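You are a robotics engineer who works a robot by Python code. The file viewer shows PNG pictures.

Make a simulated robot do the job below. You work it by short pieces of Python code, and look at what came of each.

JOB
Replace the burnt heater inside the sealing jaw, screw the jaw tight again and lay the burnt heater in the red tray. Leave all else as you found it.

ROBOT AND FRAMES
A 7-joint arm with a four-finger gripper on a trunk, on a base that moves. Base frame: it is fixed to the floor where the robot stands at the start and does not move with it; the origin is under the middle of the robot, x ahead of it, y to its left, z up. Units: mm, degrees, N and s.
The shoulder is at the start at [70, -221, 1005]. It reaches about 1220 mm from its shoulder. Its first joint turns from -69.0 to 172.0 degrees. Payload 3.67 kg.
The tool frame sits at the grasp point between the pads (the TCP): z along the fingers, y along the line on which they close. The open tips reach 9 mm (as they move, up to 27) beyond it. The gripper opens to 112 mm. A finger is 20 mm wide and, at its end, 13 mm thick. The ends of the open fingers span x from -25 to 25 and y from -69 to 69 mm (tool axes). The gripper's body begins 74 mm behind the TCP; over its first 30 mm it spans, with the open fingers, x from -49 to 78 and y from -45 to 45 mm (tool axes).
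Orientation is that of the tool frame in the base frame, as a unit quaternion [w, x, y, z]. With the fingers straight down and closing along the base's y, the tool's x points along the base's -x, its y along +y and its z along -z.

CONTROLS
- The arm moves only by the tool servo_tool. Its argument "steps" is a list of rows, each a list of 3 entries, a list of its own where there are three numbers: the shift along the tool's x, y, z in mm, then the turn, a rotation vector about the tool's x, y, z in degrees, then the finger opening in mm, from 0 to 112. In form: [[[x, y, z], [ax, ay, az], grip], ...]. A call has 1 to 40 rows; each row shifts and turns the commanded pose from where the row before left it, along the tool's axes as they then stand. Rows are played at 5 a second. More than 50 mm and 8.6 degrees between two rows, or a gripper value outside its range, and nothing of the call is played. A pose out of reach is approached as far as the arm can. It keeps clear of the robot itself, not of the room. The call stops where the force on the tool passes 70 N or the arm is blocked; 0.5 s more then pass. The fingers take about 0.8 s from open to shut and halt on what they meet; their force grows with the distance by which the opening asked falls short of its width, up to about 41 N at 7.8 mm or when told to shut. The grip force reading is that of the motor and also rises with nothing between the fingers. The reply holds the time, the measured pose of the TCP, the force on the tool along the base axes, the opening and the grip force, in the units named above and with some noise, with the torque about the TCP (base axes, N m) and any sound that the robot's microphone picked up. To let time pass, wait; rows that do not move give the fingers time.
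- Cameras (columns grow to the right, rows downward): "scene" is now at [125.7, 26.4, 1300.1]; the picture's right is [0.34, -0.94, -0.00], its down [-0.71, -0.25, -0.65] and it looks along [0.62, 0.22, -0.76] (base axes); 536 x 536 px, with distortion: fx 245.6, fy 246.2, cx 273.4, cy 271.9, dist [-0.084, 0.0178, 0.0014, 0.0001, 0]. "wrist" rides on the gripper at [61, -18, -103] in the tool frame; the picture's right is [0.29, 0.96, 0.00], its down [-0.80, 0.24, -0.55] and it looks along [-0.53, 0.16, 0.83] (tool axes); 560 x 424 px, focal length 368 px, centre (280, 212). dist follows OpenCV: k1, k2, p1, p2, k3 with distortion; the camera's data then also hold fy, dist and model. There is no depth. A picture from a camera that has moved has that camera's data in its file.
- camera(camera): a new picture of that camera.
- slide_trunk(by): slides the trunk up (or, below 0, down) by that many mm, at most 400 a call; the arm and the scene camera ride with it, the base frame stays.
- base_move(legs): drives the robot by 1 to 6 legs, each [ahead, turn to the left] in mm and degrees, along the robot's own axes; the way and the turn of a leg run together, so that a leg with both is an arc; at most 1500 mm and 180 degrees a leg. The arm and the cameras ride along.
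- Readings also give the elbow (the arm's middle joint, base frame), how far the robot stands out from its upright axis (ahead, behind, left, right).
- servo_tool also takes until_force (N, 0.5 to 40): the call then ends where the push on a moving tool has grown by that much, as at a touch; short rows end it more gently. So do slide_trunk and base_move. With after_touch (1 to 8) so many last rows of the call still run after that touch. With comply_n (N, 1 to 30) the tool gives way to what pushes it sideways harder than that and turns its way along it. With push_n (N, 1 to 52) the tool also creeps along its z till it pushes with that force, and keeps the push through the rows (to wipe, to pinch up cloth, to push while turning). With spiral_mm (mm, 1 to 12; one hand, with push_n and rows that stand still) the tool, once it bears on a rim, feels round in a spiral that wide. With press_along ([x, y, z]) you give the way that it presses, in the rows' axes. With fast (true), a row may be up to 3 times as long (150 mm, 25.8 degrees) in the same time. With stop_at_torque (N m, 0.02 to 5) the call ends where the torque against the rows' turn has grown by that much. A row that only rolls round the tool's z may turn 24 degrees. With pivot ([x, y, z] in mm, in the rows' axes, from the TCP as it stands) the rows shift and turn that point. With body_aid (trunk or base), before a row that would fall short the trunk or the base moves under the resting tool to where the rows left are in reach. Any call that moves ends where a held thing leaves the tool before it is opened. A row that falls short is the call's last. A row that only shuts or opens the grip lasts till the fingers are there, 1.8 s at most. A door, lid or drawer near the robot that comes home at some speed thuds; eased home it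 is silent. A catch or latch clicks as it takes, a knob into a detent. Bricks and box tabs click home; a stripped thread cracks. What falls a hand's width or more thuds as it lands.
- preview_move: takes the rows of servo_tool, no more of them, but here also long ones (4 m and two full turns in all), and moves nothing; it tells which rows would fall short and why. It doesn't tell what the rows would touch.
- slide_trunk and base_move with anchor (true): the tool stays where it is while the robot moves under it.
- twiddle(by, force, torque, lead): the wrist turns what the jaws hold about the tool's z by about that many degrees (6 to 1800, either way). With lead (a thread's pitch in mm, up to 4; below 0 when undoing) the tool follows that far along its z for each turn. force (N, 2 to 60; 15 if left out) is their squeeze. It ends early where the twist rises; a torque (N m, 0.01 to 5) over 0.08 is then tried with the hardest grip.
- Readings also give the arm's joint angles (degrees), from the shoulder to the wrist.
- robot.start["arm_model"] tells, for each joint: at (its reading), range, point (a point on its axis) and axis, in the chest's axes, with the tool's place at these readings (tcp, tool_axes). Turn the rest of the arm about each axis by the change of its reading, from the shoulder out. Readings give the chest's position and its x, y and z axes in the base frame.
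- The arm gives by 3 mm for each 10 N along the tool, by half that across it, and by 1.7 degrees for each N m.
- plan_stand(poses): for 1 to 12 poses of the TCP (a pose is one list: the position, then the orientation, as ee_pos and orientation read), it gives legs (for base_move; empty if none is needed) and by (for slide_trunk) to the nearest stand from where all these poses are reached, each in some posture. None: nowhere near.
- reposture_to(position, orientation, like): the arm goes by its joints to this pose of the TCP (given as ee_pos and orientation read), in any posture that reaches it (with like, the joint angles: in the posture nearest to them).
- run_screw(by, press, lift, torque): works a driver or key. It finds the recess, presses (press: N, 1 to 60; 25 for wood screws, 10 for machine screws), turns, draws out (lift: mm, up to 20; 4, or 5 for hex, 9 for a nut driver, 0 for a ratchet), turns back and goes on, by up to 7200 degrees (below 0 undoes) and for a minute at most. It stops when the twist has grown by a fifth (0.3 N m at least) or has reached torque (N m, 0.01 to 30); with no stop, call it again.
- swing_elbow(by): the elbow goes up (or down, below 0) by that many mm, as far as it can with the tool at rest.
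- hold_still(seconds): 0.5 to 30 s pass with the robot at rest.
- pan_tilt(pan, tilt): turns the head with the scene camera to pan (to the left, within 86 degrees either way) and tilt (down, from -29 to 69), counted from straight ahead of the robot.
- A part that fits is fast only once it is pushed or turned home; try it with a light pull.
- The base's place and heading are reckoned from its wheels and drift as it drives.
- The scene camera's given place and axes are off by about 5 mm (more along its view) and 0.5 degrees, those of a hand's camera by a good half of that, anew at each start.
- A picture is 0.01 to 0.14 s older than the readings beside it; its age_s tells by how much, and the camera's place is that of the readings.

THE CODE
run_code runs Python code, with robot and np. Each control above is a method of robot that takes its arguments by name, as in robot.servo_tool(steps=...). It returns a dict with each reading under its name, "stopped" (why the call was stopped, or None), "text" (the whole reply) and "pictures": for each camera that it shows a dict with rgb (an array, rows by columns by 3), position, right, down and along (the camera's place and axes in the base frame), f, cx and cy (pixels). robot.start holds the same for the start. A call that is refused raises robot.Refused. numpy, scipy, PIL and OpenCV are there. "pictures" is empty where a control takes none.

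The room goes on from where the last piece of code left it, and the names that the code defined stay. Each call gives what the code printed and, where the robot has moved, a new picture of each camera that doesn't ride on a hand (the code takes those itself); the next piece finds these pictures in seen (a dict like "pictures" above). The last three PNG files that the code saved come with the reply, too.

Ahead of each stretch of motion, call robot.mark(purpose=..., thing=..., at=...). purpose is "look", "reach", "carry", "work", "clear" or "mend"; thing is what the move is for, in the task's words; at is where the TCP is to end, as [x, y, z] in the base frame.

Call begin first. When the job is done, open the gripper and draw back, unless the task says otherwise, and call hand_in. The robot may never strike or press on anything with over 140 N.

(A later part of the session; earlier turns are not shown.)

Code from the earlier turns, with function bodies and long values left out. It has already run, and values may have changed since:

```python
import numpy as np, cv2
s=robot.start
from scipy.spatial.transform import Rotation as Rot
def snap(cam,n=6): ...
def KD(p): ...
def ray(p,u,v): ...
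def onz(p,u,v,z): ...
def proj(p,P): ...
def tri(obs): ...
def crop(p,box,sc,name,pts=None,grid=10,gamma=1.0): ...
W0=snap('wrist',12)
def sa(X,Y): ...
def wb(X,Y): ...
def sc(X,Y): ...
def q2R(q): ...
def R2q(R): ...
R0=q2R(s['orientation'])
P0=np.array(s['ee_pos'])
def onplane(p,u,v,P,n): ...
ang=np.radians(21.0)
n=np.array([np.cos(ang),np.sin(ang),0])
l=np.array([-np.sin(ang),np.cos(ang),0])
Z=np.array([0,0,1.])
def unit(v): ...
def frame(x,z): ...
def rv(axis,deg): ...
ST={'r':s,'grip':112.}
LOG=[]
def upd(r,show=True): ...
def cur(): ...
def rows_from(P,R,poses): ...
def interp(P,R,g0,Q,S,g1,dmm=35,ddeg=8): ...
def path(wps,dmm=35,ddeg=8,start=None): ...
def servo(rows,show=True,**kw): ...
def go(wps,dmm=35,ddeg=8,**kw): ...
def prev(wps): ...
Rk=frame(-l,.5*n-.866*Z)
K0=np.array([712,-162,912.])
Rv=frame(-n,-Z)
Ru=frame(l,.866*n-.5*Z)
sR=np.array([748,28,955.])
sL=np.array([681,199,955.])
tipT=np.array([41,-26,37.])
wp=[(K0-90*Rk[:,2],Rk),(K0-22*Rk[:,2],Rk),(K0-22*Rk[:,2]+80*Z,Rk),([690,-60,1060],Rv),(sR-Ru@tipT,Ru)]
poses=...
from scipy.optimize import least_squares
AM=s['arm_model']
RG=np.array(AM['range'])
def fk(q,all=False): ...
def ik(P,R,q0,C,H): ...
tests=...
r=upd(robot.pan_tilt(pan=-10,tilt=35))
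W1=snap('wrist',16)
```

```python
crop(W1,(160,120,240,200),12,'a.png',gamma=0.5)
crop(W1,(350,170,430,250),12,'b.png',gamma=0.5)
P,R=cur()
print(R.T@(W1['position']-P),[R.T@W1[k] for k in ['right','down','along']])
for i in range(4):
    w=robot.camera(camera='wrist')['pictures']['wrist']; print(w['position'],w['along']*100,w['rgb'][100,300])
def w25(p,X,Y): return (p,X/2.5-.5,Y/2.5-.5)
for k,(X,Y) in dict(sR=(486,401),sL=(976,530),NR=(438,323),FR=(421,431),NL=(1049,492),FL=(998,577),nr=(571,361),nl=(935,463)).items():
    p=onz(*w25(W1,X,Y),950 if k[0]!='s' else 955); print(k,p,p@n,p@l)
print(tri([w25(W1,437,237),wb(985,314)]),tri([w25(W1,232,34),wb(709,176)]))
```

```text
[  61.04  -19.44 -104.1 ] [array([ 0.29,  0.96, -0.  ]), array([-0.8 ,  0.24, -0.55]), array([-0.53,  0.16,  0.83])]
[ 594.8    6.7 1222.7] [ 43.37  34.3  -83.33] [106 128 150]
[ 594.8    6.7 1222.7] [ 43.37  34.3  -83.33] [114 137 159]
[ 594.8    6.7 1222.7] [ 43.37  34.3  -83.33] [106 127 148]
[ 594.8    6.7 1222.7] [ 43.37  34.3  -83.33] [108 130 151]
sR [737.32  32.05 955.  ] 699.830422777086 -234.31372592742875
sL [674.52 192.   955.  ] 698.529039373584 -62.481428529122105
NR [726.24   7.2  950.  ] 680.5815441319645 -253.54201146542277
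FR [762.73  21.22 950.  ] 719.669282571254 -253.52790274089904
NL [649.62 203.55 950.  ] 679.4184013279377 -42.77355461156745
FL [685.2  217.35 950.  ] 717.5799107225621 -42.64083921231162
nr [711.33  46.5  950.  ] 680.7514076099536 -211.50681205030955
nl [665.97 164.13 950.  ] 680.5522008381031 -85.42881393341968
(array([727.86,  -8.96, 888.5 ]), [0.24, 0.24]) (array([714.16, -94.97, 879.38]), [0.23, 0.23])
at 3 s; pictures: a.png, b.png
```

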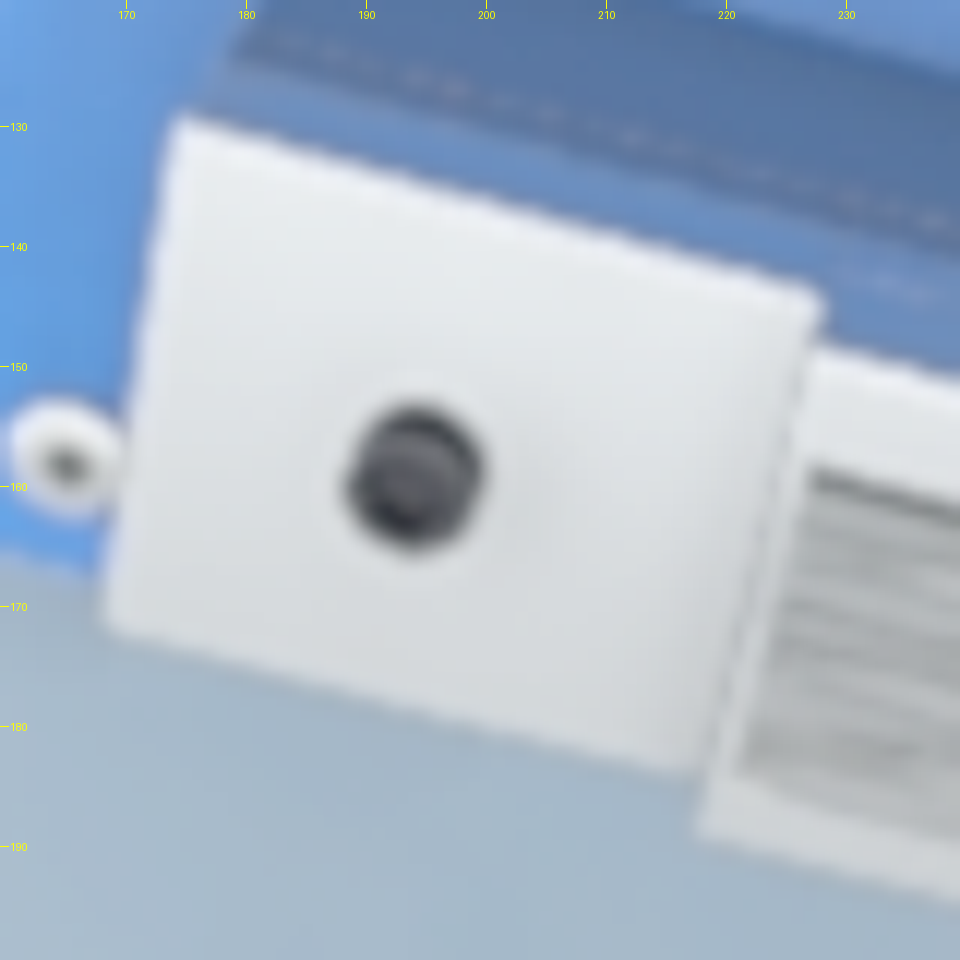

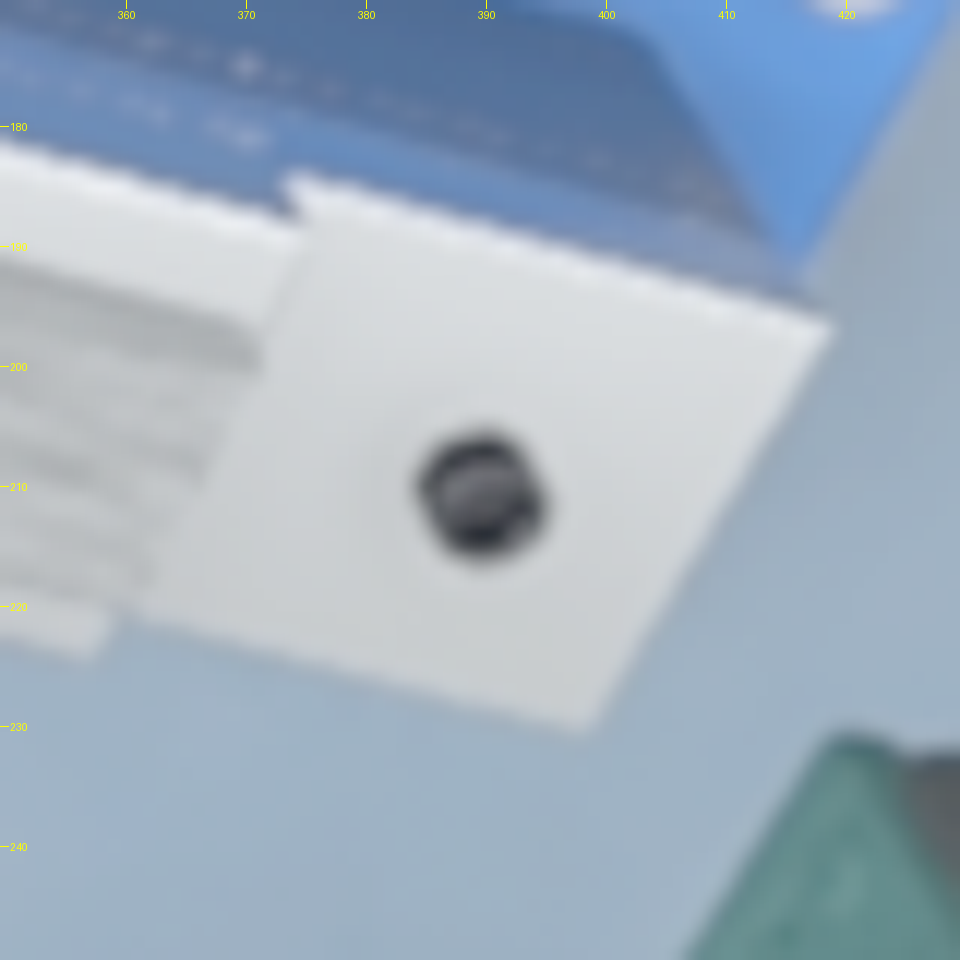

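```python
V={}
def shot(name,nn=16,save='b.png',gamma=0.8):
    p=snap('wrist',nn); P,R=cur(); p['P']=P; p['R']=R; p['q']=ST['r']['joint angles']; p['w']=ST['r']['width']; V[name]=p
    print(name,'cam in tool',R.T@(p['position']-P))
    if save: crop(p,(0,0,560,424),2.5,save,grid=20,gamma=gamma)
    return p
W1['P'],W1['R']=cur(); V['W1']=W1
kt=onz(*wb(657,134),897);kb=onz(*wb(330,176),897);print(kt,kb,np.degrees(np.arctan2(*(kb-kt)[[1,0]])))
kx=unit(kb-kt); ks=np.cross(Z,kx); K0=kt+kx*47
Rk=frame(kx,.5*ks-.866*Z)
P,R=cur(); Q=K0-130*Rk[:,2]
Rm=R@Rot.from_rotvec(.55*Rot.from_matrix(R.T@Rk).as_rotvec()).as_matrix()
robot.mark(purpose='reach',thing='hex key',at=[float(x) for x in K0-22*Rk[:,2]])
go([(P+(Q-P)*.55,Rm,100)]); shot('W2',save='a.png')
go([(Q,Rk,80)]); shot('W3',save='b.png')
```

```text
[ 698.   -117.58  897.  ] [ 732.96 -192.53  897.  ] -64.99951489832596
{'t': 5.3, 'ee_pos': [652.3, -81.8, 1059.4], 'orientation': [0.131, -0.582, 0.798, -0.085], 'wrist_force': [-0.8, 0.8, -0.7], 'moment': [-0.01, -0.04, 0.0], 'width': 98.7, 'grip_force': 0.1, 'joint angles': [169.6, 52.6, 31.2, 127.0, -67.5, -74.0, 0.6], 'stopped': None}
   >> ["joints allow a turn about the tool's z of: [170.0, -170.0]"]
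W2 cam in tool [  59.99  -19.47 -103.44]
{'t': 7.1, 'ee_pos': [656.2, -187.9, 1007.6], 'orientation': [-0.22, 0.815, -0.519, 0.138], 'wrist_force': [0.4, -0.1, 0.3], 'moment': [-0.04, -0.01, -0.01], 'width': 80.7, 'grip_force': 0.1, 'joint angles': [161.7, 88.7, 46.9, 135.2, -89.1, -86.9, -46.9], 'stopped': None}
   >> ["joints allow a turn about the tool's z of: [210.0, -120.0]"]
W3 cam in tool [  63.17  -18.97 -103.68]
at 7 s; pictures: scene, a.png, b.png
```

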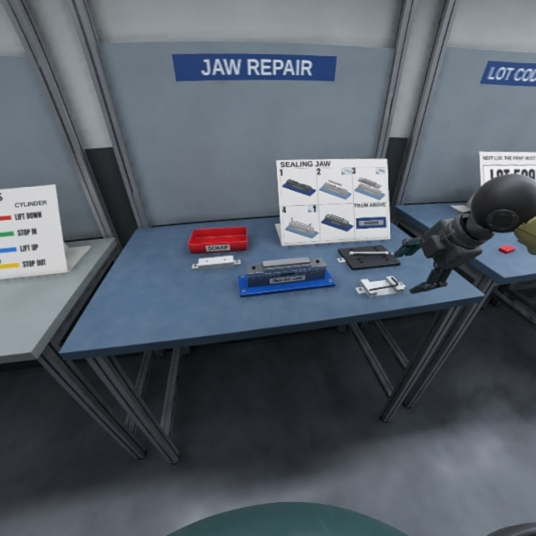

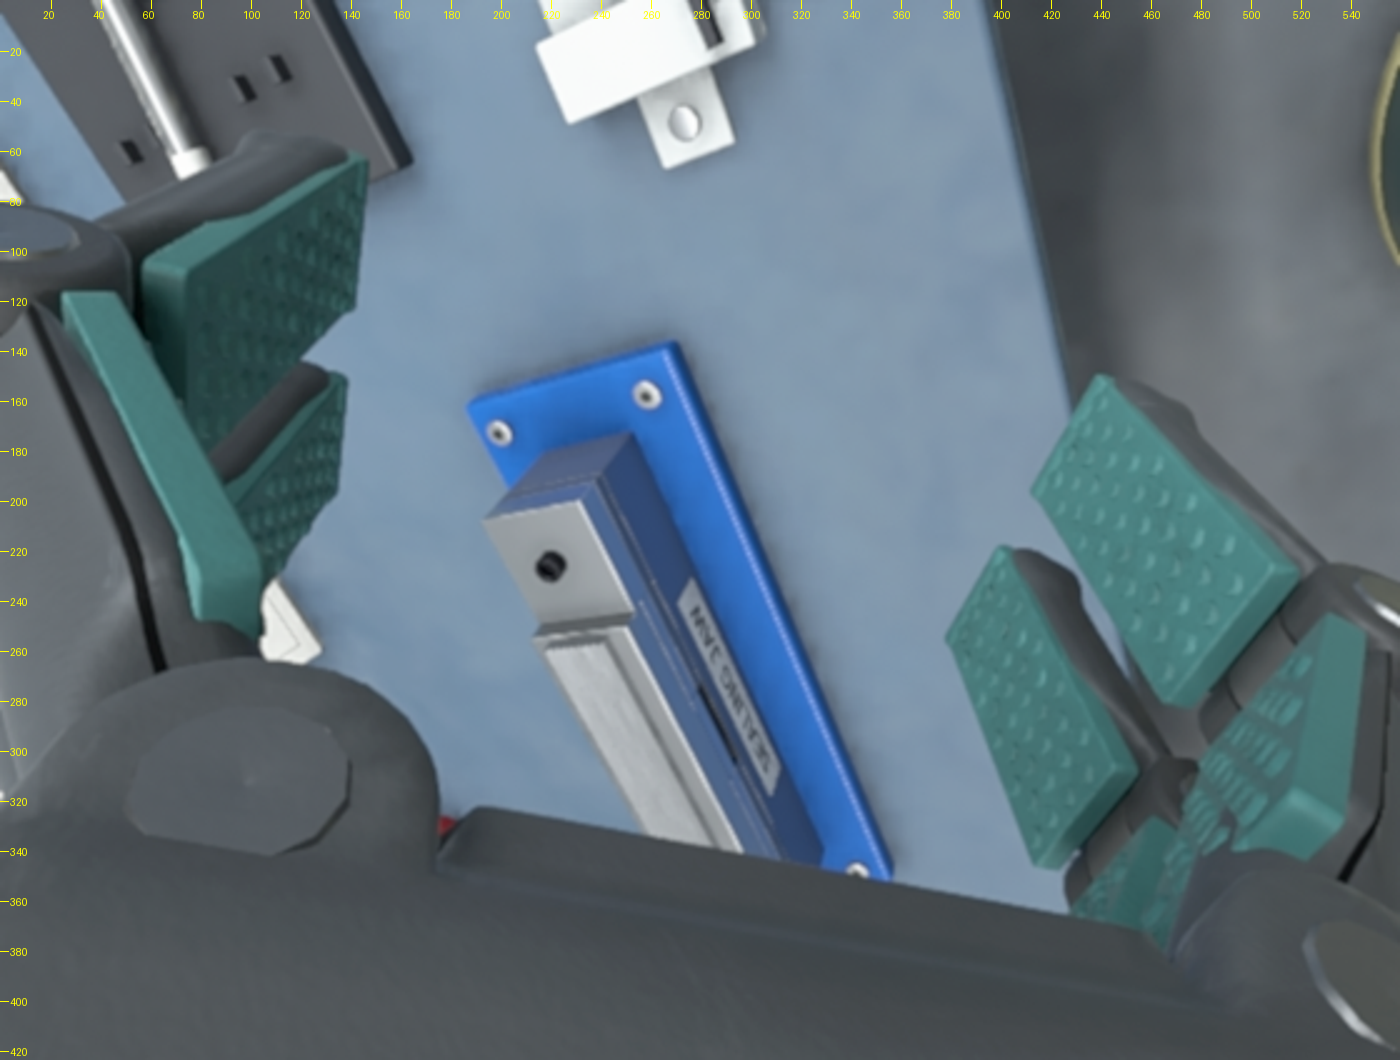

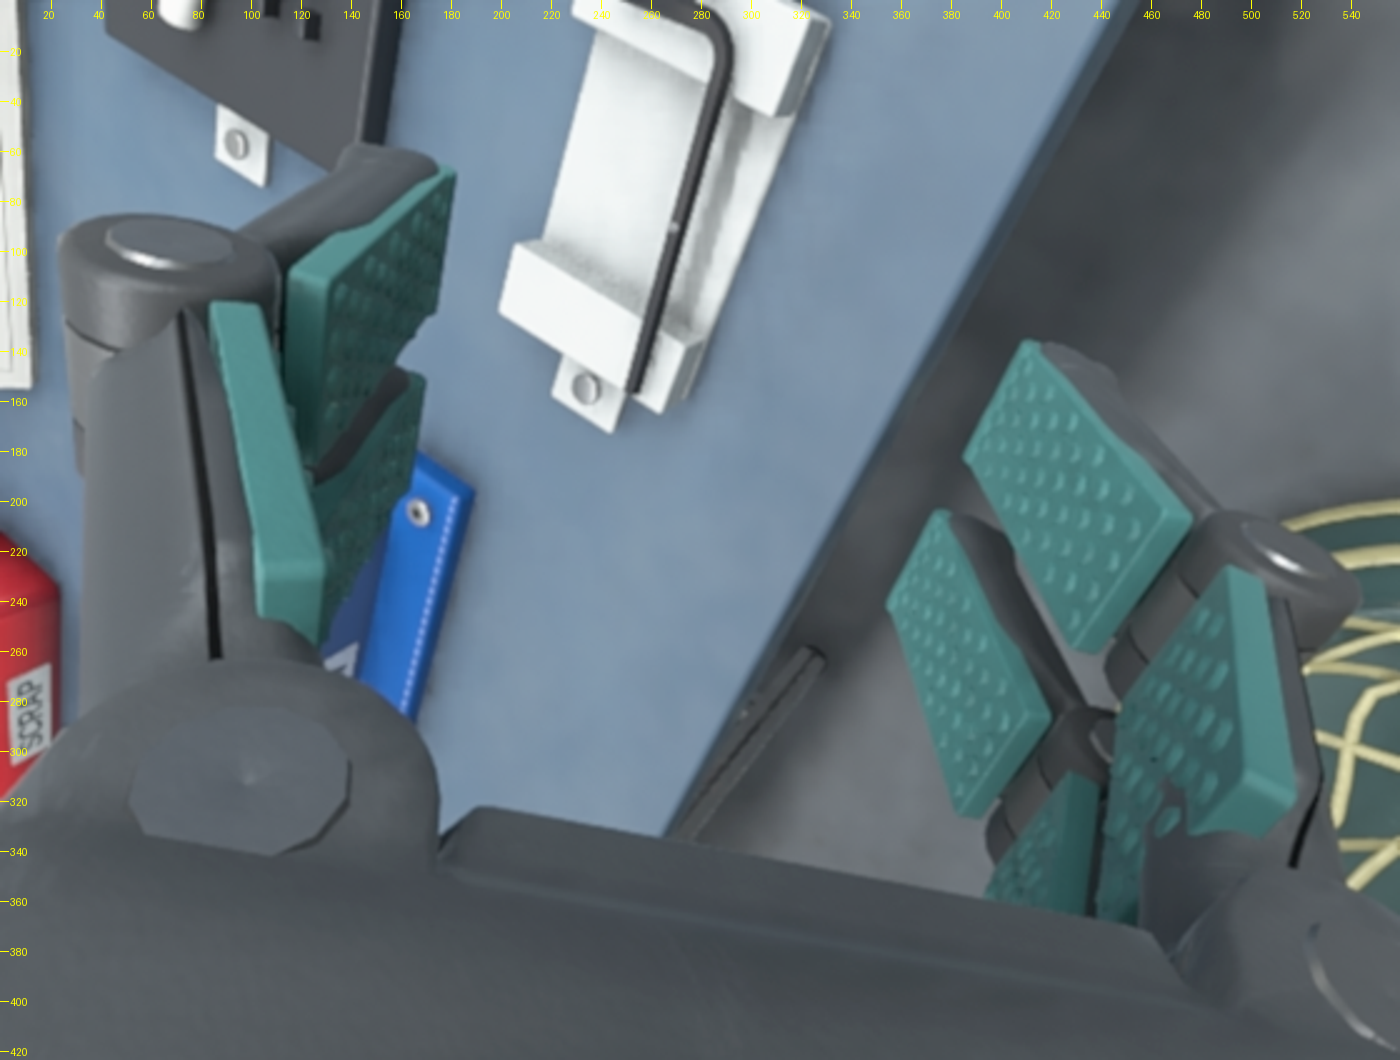

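```python
W2=V['W2'];W3=V['W3']
crop(W3,(185,0,345,180),7,'a.png',gamma=0.7)
crop(W2,(200,0,320,80),10,'b.png',gamma=1.6)
crop(W0,(195,150,355,230),8,'c.png',gamma=1.3)
W0['P'],W0['R'],W0['q']=P0,R0,s['joint angles'];W1['q']=[169.6, 20.15, 20.8, 110.0, -24.1, -68.85, 27.5];V['W0']=W0
def Rc(p): return np.array([p['right'],p['down'],p['along']]).T
Rct=R0.T@Rc(W0)
for k in ['W0','W1','W2','W3']:
    p=V[k]; print(k,p['R'].T@(p['position']-p['P']),np.degrees(Rot.from_matrix(p['R'].T@Rc(p)@Rct.T).as_rotvec()))
for e in [s]+LOG:
    p,R=fk(e['joint angles']);A=np.array(e['chest axes']).T
    print(A@p+e['chest position']-e['ee_pos'],np.degrees(Rot.from_matrix(q2R(e['orientation']).T@A@R).as_rotvec()),e['robot x, y, heading'],e['chest position'])
```

```text
W0 [  57.81  -19.59 -104.52] [-0.  0.  0.]
W1 [  61.04  -19.44 -104.1 ] [-0.1   0.15 -0.09]
W2 [  59.99  -19.47 -103.44] [-0.02  0.03  0.11]
W3 [  63.17  -18.97 -103.68] [0.11 0.12 0.16]
[ 1.55 -0.91  1.13] [ 0.03 -0.16 -0.02] [3.9, -1.7, -0.1] [0.3, -1.8, 1004.5]
[-1.88  0.33  0.54] [-0.16  0.05 -0.14] [7.6, 4.3, 21.4] [9.1, 1.4, 1004.7]
[-1.75  0.2   0.64] [ 0.03 -0.01 -0.08] [7.6, 4.3, 21.4] [9.0, 1.8, 1004.7]
[-1.75  1.45  0.4 ] [-0.04  0.04  0.07] [7.6, 4.3, 21.4] [8.9, 1.9, 1004.3]
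[1.31 0.74 1.06] [0.06 0.09 0.09] [7.6, 4.3, 21.4] [10.0, 2.0, 1003.8]
at 7 s; pictures: a.png, b.png, c.png
```

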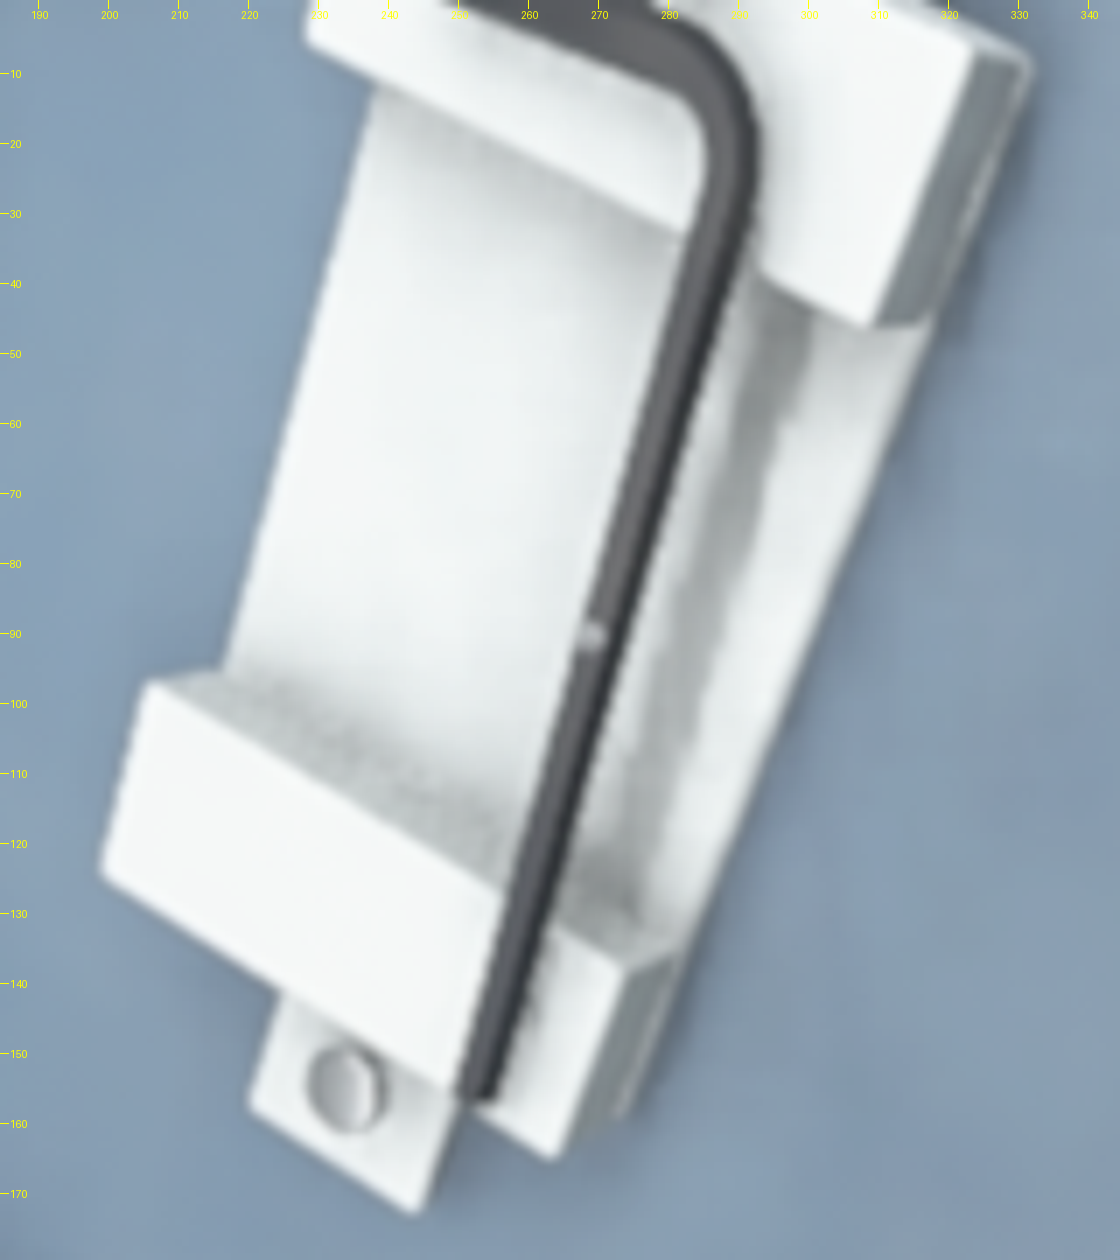

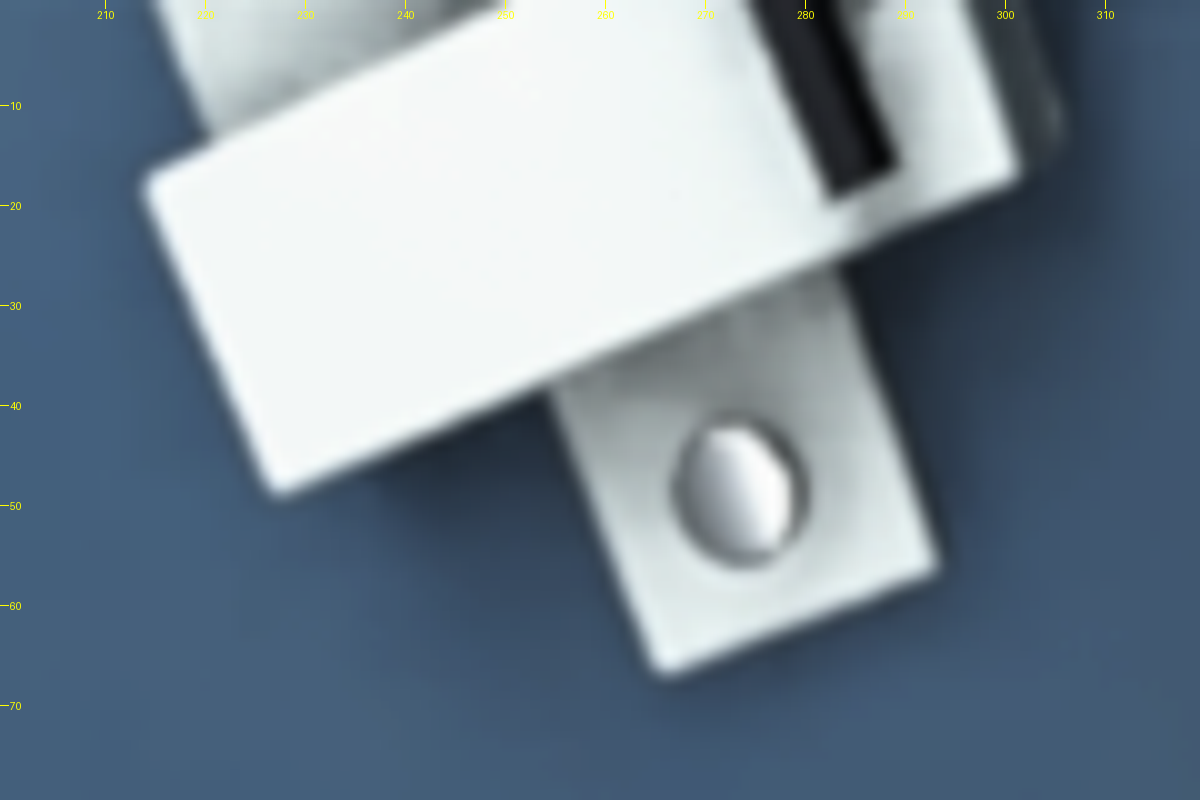

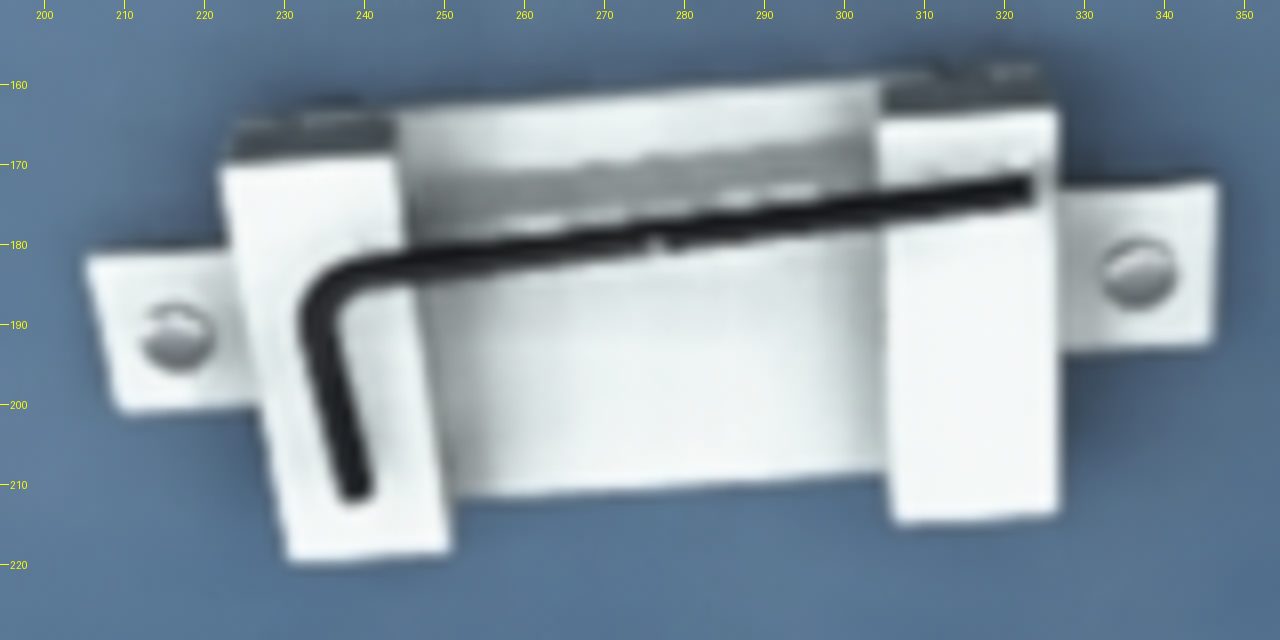

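```python
def C(x0,y0,sc): return lambda X,Y:(x0+X/sc-.5,y0+Y/sc-.5)
f25=C(0,0,2.5);c3=C(185,0,7);c2=C(200,0,10);c0=C(195,150,8);cb=C(160,140,4);c1a=C(160,120,12);c1b=C(350,170,12)
# rest: r + (L/R post)(o/i)(N/F) ; tabs
OB={'W0':{'rLoN':c0(1060,108),'rLoF':c0(1060,514),'rLiF':c0(892,526),'rLiN':c0(878,120),'rRiN':c0(394,155),'rRoN':c0(218,166),'rRoF':c0(288,564),'rRiF':c0(454,554),
   'tLN':c0(1219,180),'tLF':c0(1214,344),'tRN':c0(84,255),'tRF':c0(119,415),'bsNR':cb(987,316),'plL':cb(681,597),'ktip':c0(1035,189),'kmark':c0(657,245)},
 'W1':{'tLF':f25(266,81),'rLoF':f25(181,123),'rLiF':f25(109,103),'bsNR':f25(436,239),'bsFR':c1a(68,466),'bsNL':f25(1055,418),'jNR':c1a(174,112),'jFR':c1a(101,627),'jnr':c1a(830,293),'jNL':c1b(838,322),'jFL':c1b(592,735),'jnl':c1b(282,170)},
 'W2':{'rLoN':c2(1022,178),'rLoF':c2(272,500),'rLiF':c2(140,180),'tLN':c2(942,570),'tLF':c2(659,681),'bsNR':f25(646,397),'bsFR':f25(498,434),'jNR':f25(582,499),'jFR':f25(484,520),'jnr':f25(635,613),'ktip':c2(865,184)},
 'W3':{'rLoN':c3(556,1164),'rLoF':c3(97,874),'rLiF':c3(147,680),'rLiN':c3(624,970),'rRiN':c3(868,328),'rRoN':c3(975,45),'rRiF':c3(303,42),'tLN':c3(421,1217),'tLF':c3(246,1108),'bsNR':f25(416,513),'plL':f25(236,145),'ktip':c3(475,1102),'kmark':c3(591,636)}}
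def ba(OB,views,sp=1.0,sr=0.08):
    names=sorted({k for v in views for k in OB[v] if sum(k in OB[u] for u in views)>1})
    X0=np.array([tri([(V[v],*OB[v][k]) for v in views if k in OB[v]])[0] for k in names])
    nv=len(views)
    def cams(x):
        out={}
        for i,v in enumerate(views):
            p=dict(V[v]);d=x[6+6*i:12+6*i];R=Rc(p)
            p['position']=p['position']+R@x[:3]+d[:3]
            R=Rot.from_rotvec(np.radians(d[3:])).as_matrix()@R@Rot.from_rotvec(np.radians(x[3:6])).as_matrix()
            p['right'],p['down'],p['along']=R.T;out[v]=p
        return out
    def f(x):
        cs=cams(x);X=x[6+6*nv:].reshape(-1,3);res=[x[:3]/3,x[3:6]/.3]
        for i,v in enumerate(views):
            d=x[6+6*i:12+6*i];res.append(d/([4,4,sp,sr,sr,.5] if v=='W0' else [sp,sp,sp,sr,sr,sr]))
            ks=[k for k in names if k in OB[v]]
            res.append(((proj(cs[v],X[[names.index(k) for k in ks]])-[OB[v][k] for k in ks])/.4).ravel())
        return np.concatenate(res)
    o=least_squares(f,np.r_[np.zeros(6+6*nv),X0.ravel()],loss='soft_l1')
    print('mount',o.x[:6],'rms',np.sqrt(np.mean(o.fun**2)))
    for i,v in enumerate(views): print(v,o.x[6+6*i:12+6*i])
    return cams(o.x),dict(zip(names,o.x[6+6*nv:].reshape(-1,3)))
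cs,X=ba(OB,['W0','W1','W2','W3'])
for k,p in X.items(): print(k,p,np.array([p@n,p@l]))
for nm,top,uv in [('floorLF','rLiF',c3(222,668)),('floorLN','rLiN',c3(682,945)),('floorRN','rRiN',c3(925,322))]:
    o,d=ray(cs['W3'],*uv); t=((X[top]-o)[:2]@d[:2])/(d[:2]@d[:2]); print(nm,o+t*d-X[top])
```

```text
mount [ 1.49 -0.33 -0.36 -0.31  0.11  0.03] rms 0.4442063852581291
W0 [-0.45  0.14 -0.06  0.01 -0.    0.18]
W1 [ 0.37  0.3  -0.1  -0.   -0.02  0.02]
W2 [-0.57 -0.73  0.19 -0.01  0.01 -0.04]
W3 [ 0.18  0.31 -0.02  0.    0.01  0.01]
bsFR [787.54  17.84 892.07] [ 741.63 -265.57]
bsNR [727.2   -5.76 892.07] [ 676.84 -265.98]
jFR [770.79  24.54 936.66] [ 728.39 -253.31]
jNR [733.09   9.46 936.66] [ 687.79 -253.89]
jnr [716.78  51.52 937.8 ] [ 687.63 -208.77]
kmark [ 719.94 -156.66  896.69] [ 615.98 -404.25]
ktip [ 699.08 -113.67  895.7 ] [ 611.91 -356.65]
plL [860.2  -43.08 884.17] [ 787.63 -348.48]
rLiF [ 754.62 -112.45  891.66] [ 664.2  -375.41]
rLiN [ 697.9  -134.41  891.57] [ 603.38 -375.59]
rLoF [746.48 -91.56 891.76] [ 664.09 -352.99]
rLoN [ 689.56 -113.62  891.4 ] [ 603.05 -353.19]
rRiF [ 777.33 -168.64  890.5 ] [ 665.26 -436.01]
rRiN [ 720.71 -191.11  890.02] [ 604.35 -436.7 ]
rRoN [ 728.52 -211.95  890.6 ] [ 604.18 -458.95]
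tLF [721.2  -77.43 879.93] [ 645.55 -330.75]
tLN [698.63 -86.13 878.8 ] [ 621.37 -330.78]
floorLF [ -0.2    0.14 -12.33]
floorLN [  0.15  -0.06 -11.57]
floorRN [  0.29  -0.29 -11.83]
at 7 s; pictures: none, as the robot has not moved
```

```python
zk=894
for v,pts in [('W3',[c3(475,1100),c3(598,636),c3(717,240)]),('W0',[c0(1035,189),c0(657,239),c0(400,271),c0(320,325),c0(357,503)])]:
    q=[onz(cs[v],*p,zk) for p in pts]; print(v,np.array(q),np.degrees(np.arctan2(*(q[2]-q[0])[[1,0]])))
q3=[onz(cs['W3'],*p,zk) for p in [c3(475,1100),c3(717,240)]]
kx=unit(q3[1]-q3[0]);ks=np.cross(Z,kx)
K0=q3[0]+kx*((-407.3-q3[0]@l)/(kx@l)); print(K0,[(np.array([(p-K0)@kx,(p-K0)@ks])) for p in q])
Rk=frame(kx,.5*ks-.866*Z)
robot.mark(purpose='reach',thing='hex key',at=[float(x) for x in K0-20*Rk[:,2]])
Q=K0-55*Rk[:,2]
go([(Q,Rk,18)],dmm=20); print(cur()[0]-Q,np.degrees(Rot.from_matrix(Rk.T@cur()[1]).as_rotvec())); W4=shot('W4',save='a.png')
crop(W4,(180,0,380,200),6,'b.png',gamma=.7)
```

```text
W3 [[ 699.45 -112.72  894.  ]
 [ 720.35 -155.84  894.  ]
 [ 734.22 -187.38  894.  ]] -65.02516039389688
W0 [[ 699.84 -113.12  894.  ]
 [ 720.48 -156.55  894.  ]
 [ 734.47 -186.65  894.  ]
 [ 745.25 -194.63  894.  ]
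 [ 770.91 -183.58  894.  ]] -64.77972910954598
[ 721.21 -159.43  894.  ] [array([-51.  ,   0.19]), array([-2.92,  0.56]), array([30.28,  0.53]), array([42.05,  6.94]), array([42.88, 34.86])]
{'t': 8.8, 'ee_pos': [697.8, -170.2, 942.3], 'orientation': [-0.22, 0.814, -0.52, 0.136], 'wrist_force': [-0.3, -0.5, 0.8], 'moment': [0.0, -0.01, 0.0], 'width': 17.6, 'grip_force': 0.2, 'joint angles': [147.9, 86.7, 49.3, 133.6, -96.3, -78.2, -46.2], 'stopped': None}
   >> ["joints allow a turn about the tool's z of: [210.0, -120.0]"]
[1.52 0.84 0.67] [-0.02 -0.36  0.22]
W4 cam in tool [  62.19  -18.39 -104.22]
at 9 s; pictures: scene, a.png, b.png
```

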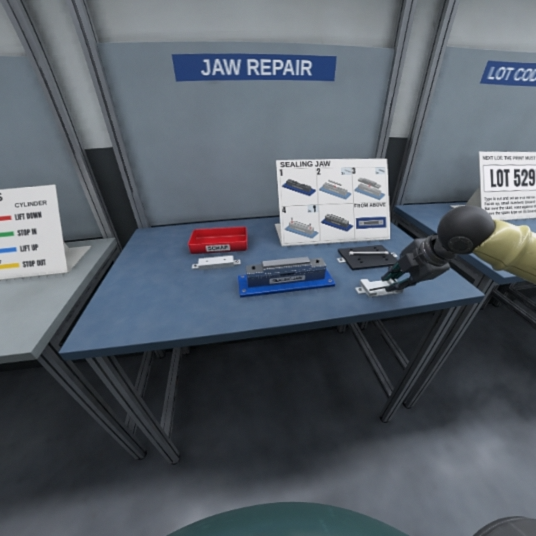

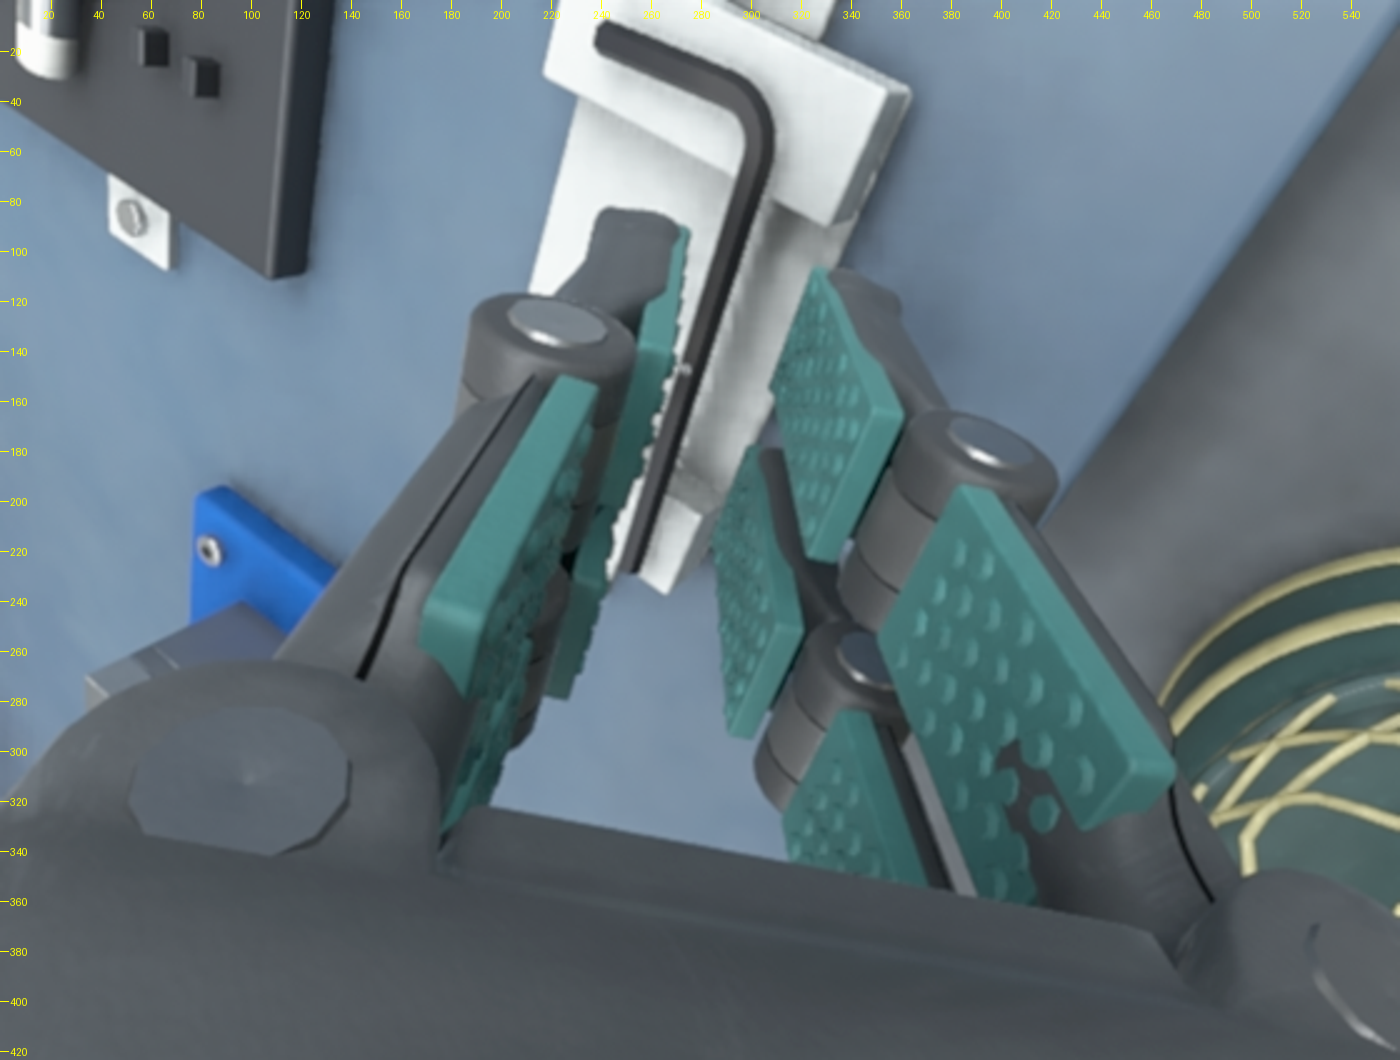

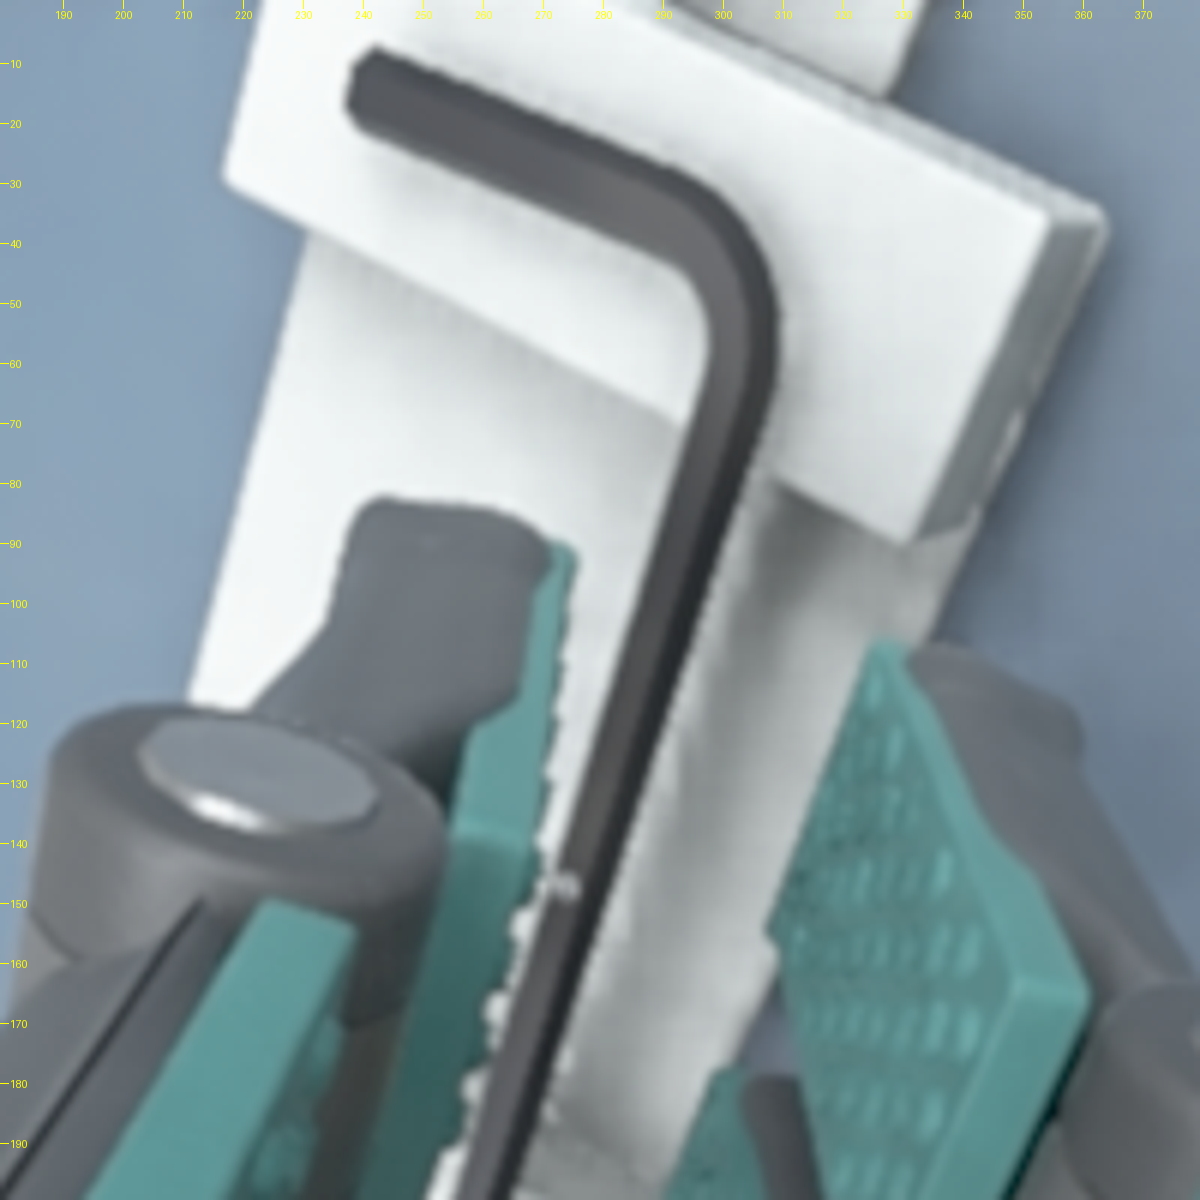

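```python
c4=C(180,0,6)
PADS=[ # view idx, side, x, tip(1)/base(0), px
(0,1,25,1,f25(1158,406)),(0,1,5,1,f25(1084,524)),(0,1,5,0,f25(1250,757)),(0,1,25,0,f25(1373,622)),(0,1,-5,1,f25(1049,578)),(0,1,-25,1,f25(991,669)),(0,1,-25,0,f25(1099,917)),(0,1,-5,0,f25(1195,822)),
(0,-1,25,1,f25(296,153)),(0,-1,5,1,f25(288,314)),(0,-1,-5,1,f25(284,383)),(0,-1,-25,1,f25(278,503)),
(1,1,25,1,f25(1097,374)),(1,1,5,1,f25(1031,491)),(1,1,5,0,f25(1165,704)),(1,1,25,0,f25(1275,568)),(1,1,-5,1,f25(999,545)),(1,1,-25,1,f25(946,637)),(1,1,-25,0,f25(1035,867)),(1,1,-5,0,f25(1118,770)),
(1,-1,25,1,f25(369,160)),(1,-1,5,1,f25(355,310)),(1,-1,-5,1,f25(348,377)),(1,-1,-25,1,f25(338,493)),
(2,1,25,1,f25(1024,339)),(2,1,5,1,f25(964,457)),(2,1,5,0,f25(1068,648)),(2,1,25,0,f25(1165,512)),(2,1,-5,1,f25(935,510)),(2,1,-25,1,f25(886,605)),(2,1,-25,0,f25(956,815)),(2,1,-5,0,f25(1027,713)),
(2,-1,25,1,f25(456,171)),(2,-1,5,1,f25(436,313)),(2,-1,-5,1,f25(426,378)),
(3,1,25,1,c4(872,638)),(3,1,5,1,c4(765,930)),(3,1,25,0,c4(1016,978)),(3,1,-5,1,c4(714,1068)),(3,1,-25,0,f25(728,735)),(3,-1,25,1,c4(578,549))]
wd=[112,98.7,80.7,17.6]
Rn=np.array([[0.29,0.96,0],[-0.80,0.24,-0.55],[-0.53,0.16,0.83]]).T; Rct=Rot.from_matrix(np.mean([V[k]['R'].T@Rc(V[k]) for k in V],0)).as_matrix()
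def mk(pos,R): return dict(position=np.array(pos),right=R[:,0],down=R[:,1],along=R[:,2],f=368.1,cx=279.5,cy=211.5)
def f(x):
    c=mk(x[:3],Rct@Rot.from_rotvec(np.radians(x[3:6])).as_matrix());zt=[9,*x[6:9]];L,d1,d0,xo,xi=x[9:14];w=np.array(wd)+x[14:18]
    Ps=[[np.sign(xx)*(xo if abs(xx)>10 else xi),sd*(w[i]/2+(d1 if t else d0)),zt[i]-(0 if t else L)] for i,sd,xx,t,_ in PADS]
    return np.r_[((proj(c,Ps)-[p[4] for p in PADS])/.6).ravel(),x[3:6]/.3,(xo-25)/.2,(xi-5)/.4,x[14:18]/.4]
o=least_squares(f,[61,-18,-103,0,0,0,15,20,27,47,0,0,25,5,0,0,0,0],loss='soft_l1');print(o.x,np.sqrt(np.mean(o.fun**2)),np.sqrt(np.diag(np.linalg.inv(o.jac.T@o.jac))))
CT=mk(o.x[:3],Rct@Rot.from_rotvec(np.radians(o.x[3:6])).as_matrix())
OB['W4']={'rRiF':c4(220,185),'rRiN':c4(905,548),'rRoN':c4(1052,216),'rLoN':f25(668,596),'rLiN':f25(700,513),'bsNR':f25(207,550),'plL':f25(130,217),'ktip':f25(629,572),'kmark':c4(562,885)}
for v in V.values(): v['cx'],v['cy']=279.5,211.5
cs,X=ba(OB,['W0','W1','W2','W3','W4'])
def toolpose(c):
    R=Rc(c)@Rc(CT).T; return c['position']-R@CT['position'],R
for v in cs:
    P,R=toolpose(cs[v]);print(v,P-V[v]['P'],np.degrees(Rot.from_matrix(V[v]['R'].T@R).as_rotvec()))
for k in X:
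    if k[0] in 'rk': print(k,X[k],R.T@(X[k]-P))
zk=np.mean([X[k][2] for k in X if k[0]=='r'])+2.5
for p in [f25(629,571),c4(571,890),c4(733,420),c4(640,207),c4(362,85)]:
    q=onz(cs['W4'],*p,zk);print(q,R.T@(q-P))
```

```text
[  59.83  -18.23 -103.06   -0.12   -0.06    0.2    15.05   21.12   26.83
   44.55    0.3     2.01   24.75    5.16    0.22    0.24   -0.56   -0.08] 0.9391417161040202 [0.47 0.55 0.74 0.14 0.21 0.07 0.2  0.24 0.31 0.39 0.27 0.34 0.16 0.07
 0.37 0.33 0.33 0.39]
mount [ 1.03 -0.77 -0.44 -0.36  0.02  0.01] rms 16.255046832890507
W0 [-0.17  1.07 -0.08  0.01  0.    0.17]
W1 [ 0.33  0.12  0.03 -0.01 -0.02  0.01]
W2 [-0.75 -0.79  0.43 -0.    0.01 -0.05]
W3 [ 0.1   1.08 -0.11  0.02 -0.01 -0.04]
W4 [ 0.2  -0.31 -0.25 -0.02  0.02  0.12]
W0 [1.17 0.97 1.68] [-0.05 -0.33 -0.43]
W1 [-1.68 -0.52  1.26] [-0.13 -0.2  -0.36]
W2 [-0.92 -1.68  1.04] [-0.07 -0.28 -0.1 ]
W3 [ 1.58 -2.79  0.57] [ 0.08 -0.2  -0.06]
W4 [ 0.26 -3.74  0.5 ] [ 0.01 -0.25 -0.26]
kmark [ 719.65 -156.47  899.05] [-6.17 -1.47 51.43]
ktip [ 698.64 -113.95  898.23] [-53.58  -0.16  52.11]
rLiF [ 754.17 -112.55  893.76] [-31.06 -42.02  81.19]
rLiN [ 698.23 -133.92  892.74] [-35.65  10.22  52.27]
rLoF [746.11 -91.75 893.83] [-53.31 -43.35  82.11]
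rLoN [ 689.46 -113.75  893.39] [-57.65   9.39  52.23]
rRiF [ 775.87 -168.67  893.72] [ 28.94 -38.46  78.58]
rRiN [ 720.06 -190.85  893.08] [25.13 13.78 49.2 ]
rRoN [ 727.92 -211.44  893.4 ] [47.11 15.   47.9 ]
[ 698.69 -112.06  895.92] [-55.25   0.27  54.55]
[ 719.56 -154.8   895.92] [-7.69 -0.45 54.47]
[ 734.06 -188.33  895.92] [28.82  0.46 53.57]
[ 748.33 -192.71  895.92] [38.88 -9.14 59.01]
[ 769.54 -183.09  895.92] [ 39.25 -29.31  70.65]
at 9 s; pictures: none, as the robot has not moved
```

```python
OB['W4']['bsFR']=OB['W4'].pop('bsNR')
cs,X=ba(OB,['W0','W1','W2','W3','W4'])
for v in cs:
    P,R=toolpose(cs[v]);print(v,P-V[v]['P'],np.degrees(Rot.from_matrix(V[v]['R'].T@R).as_rotvec()))
for k in X:
    if k[0] in 'rk': print(k,X[k],R.T@(X[k]-P))
zk=np.mean([X[k][2] for k in X if k[0]=='r'])+2.5
for p in [f25(629,571),c4(571,890),c4(733,420),c4(640,207),c4(362,85)]:
    q=onz(cs['W4'],*p,zk);print(q,R.T@(q-P))
```

```text
mount [ 0.97 -0.72 -0.42 -0.35  0.01  0.02] rms 0.4823573081317598
W0 [-0.15  1.11  0.04  0.01 -0.    0.21]
W1 [ 0.33  0.1  -0.08 -0.01 -0.02  0.02]
W2 [-0.72 -0.69  0.32 -0.01  0.01 -0.04]
W3 [ 0.09  0.97  0.04  0.02 -0.01 -0.02]
W4 [ 0.2  -0.31 -0.31 -0.01  0.02  0.04]
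W0 [1.24 0.99 1.8 ] [-0.05 -0.32 -0.46]
W1 [-1.63 -0.57  1.15] [-0.13 -0.19 -0.36]
W2 [-0.84 -1.55  0.93] [-0.06 -0.27 -0.1 ]
W3 [ 1.59 -2.82  0.75] [ 0.09 -0.2  -0.06]
W4 [ 0.39 -3.66  0.48] [ 0.02 -0.21 -0.17]
kmark [ 719.81 -156.35  898.91] [-6.23 -1.44 51.56]
ktip [ 698.78 -113.84  898.15] [-53.64  -0.07  52.13]
rLiF [ 754.15 -112.52  893.91] [-31.2  -41.91  80.96]
rLiN [ 698.4  -133.76  892.59] [-35.73  10.29  52.4 ]
rLoF [746.09 -91.73 893.97] [-53.44 -43.2   81.86]
rLoN [ 689.6  -113.63  893.29] [-57.7    9.5   52.27]
rRiF [ 776.21 -168.52  893.36] [ 28.85 -38.52  79.01]
rRiN [ 720.16 -190.8   893.05] [25.13 13.79 49.21]
rRoN [ 727.97 -211.43  893.46] [47.12 14.98 47.82]
[ 698.92 -111.94  895.87] [-55.27   0.27  54.59]
[ 719.72 -154.74  895.87] [-7.7  -0.44 54.5 ]
[ 734.16 -188.3   895.87] [28.81  0.46 53.6 ]
[ 748.44 -192.7   895.87] [38.87 -9.14 59.04]
[ 769.66 -183.11  895.87] [ 39.25 -29.31  70.68]
at 9 s; pictures: none, as the robot has not moved
```

```python
P,R=cur()
robot.mark(purpose='reach',thing='hex key',at=[float(x) for x in P+R@[-2.5,-0.4,34]])
r=servo([[[-2.5,-0.4,12],[0,0.5,0],13],[[0,0,12],[0,0,0],13],[[0,0,5],[0,0,0],13],[[0,0,3],[0,0,0],13],[[0,0,2],[0,0,0],13]],until_force=4)
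print(R.T@(cur()[0]-P))
W5=shot('W5',save='a.png');crop(W5,(190,0,400,200),6,'b.png',gamma=.7)
```

```text
{'t': 10.6, 'ee_pos': [710.9, -161.2, 915.1], 'orientation': [-0.213, 0.813, -0.523, 0.142], 'wrist_force': [0.2, 1.2, 1.8], 'moment': [0.09, 0.06, 0.04], 'width': 12.5, 'grip_force': 0.0, 'joint angles': [145.2, 84.5, 47.0, 132.9, -99.7, -74.7, -44.2], 'stopped': None}
   >> ["joints allow a turn about the tool's z of: [210.0, -120.0]"]
[-2.43  0.02 31.41]
W5 cam in tool [  62.94  -18.45 -102.38]
at 11 s; pictures: scene, a.png, b.png
```

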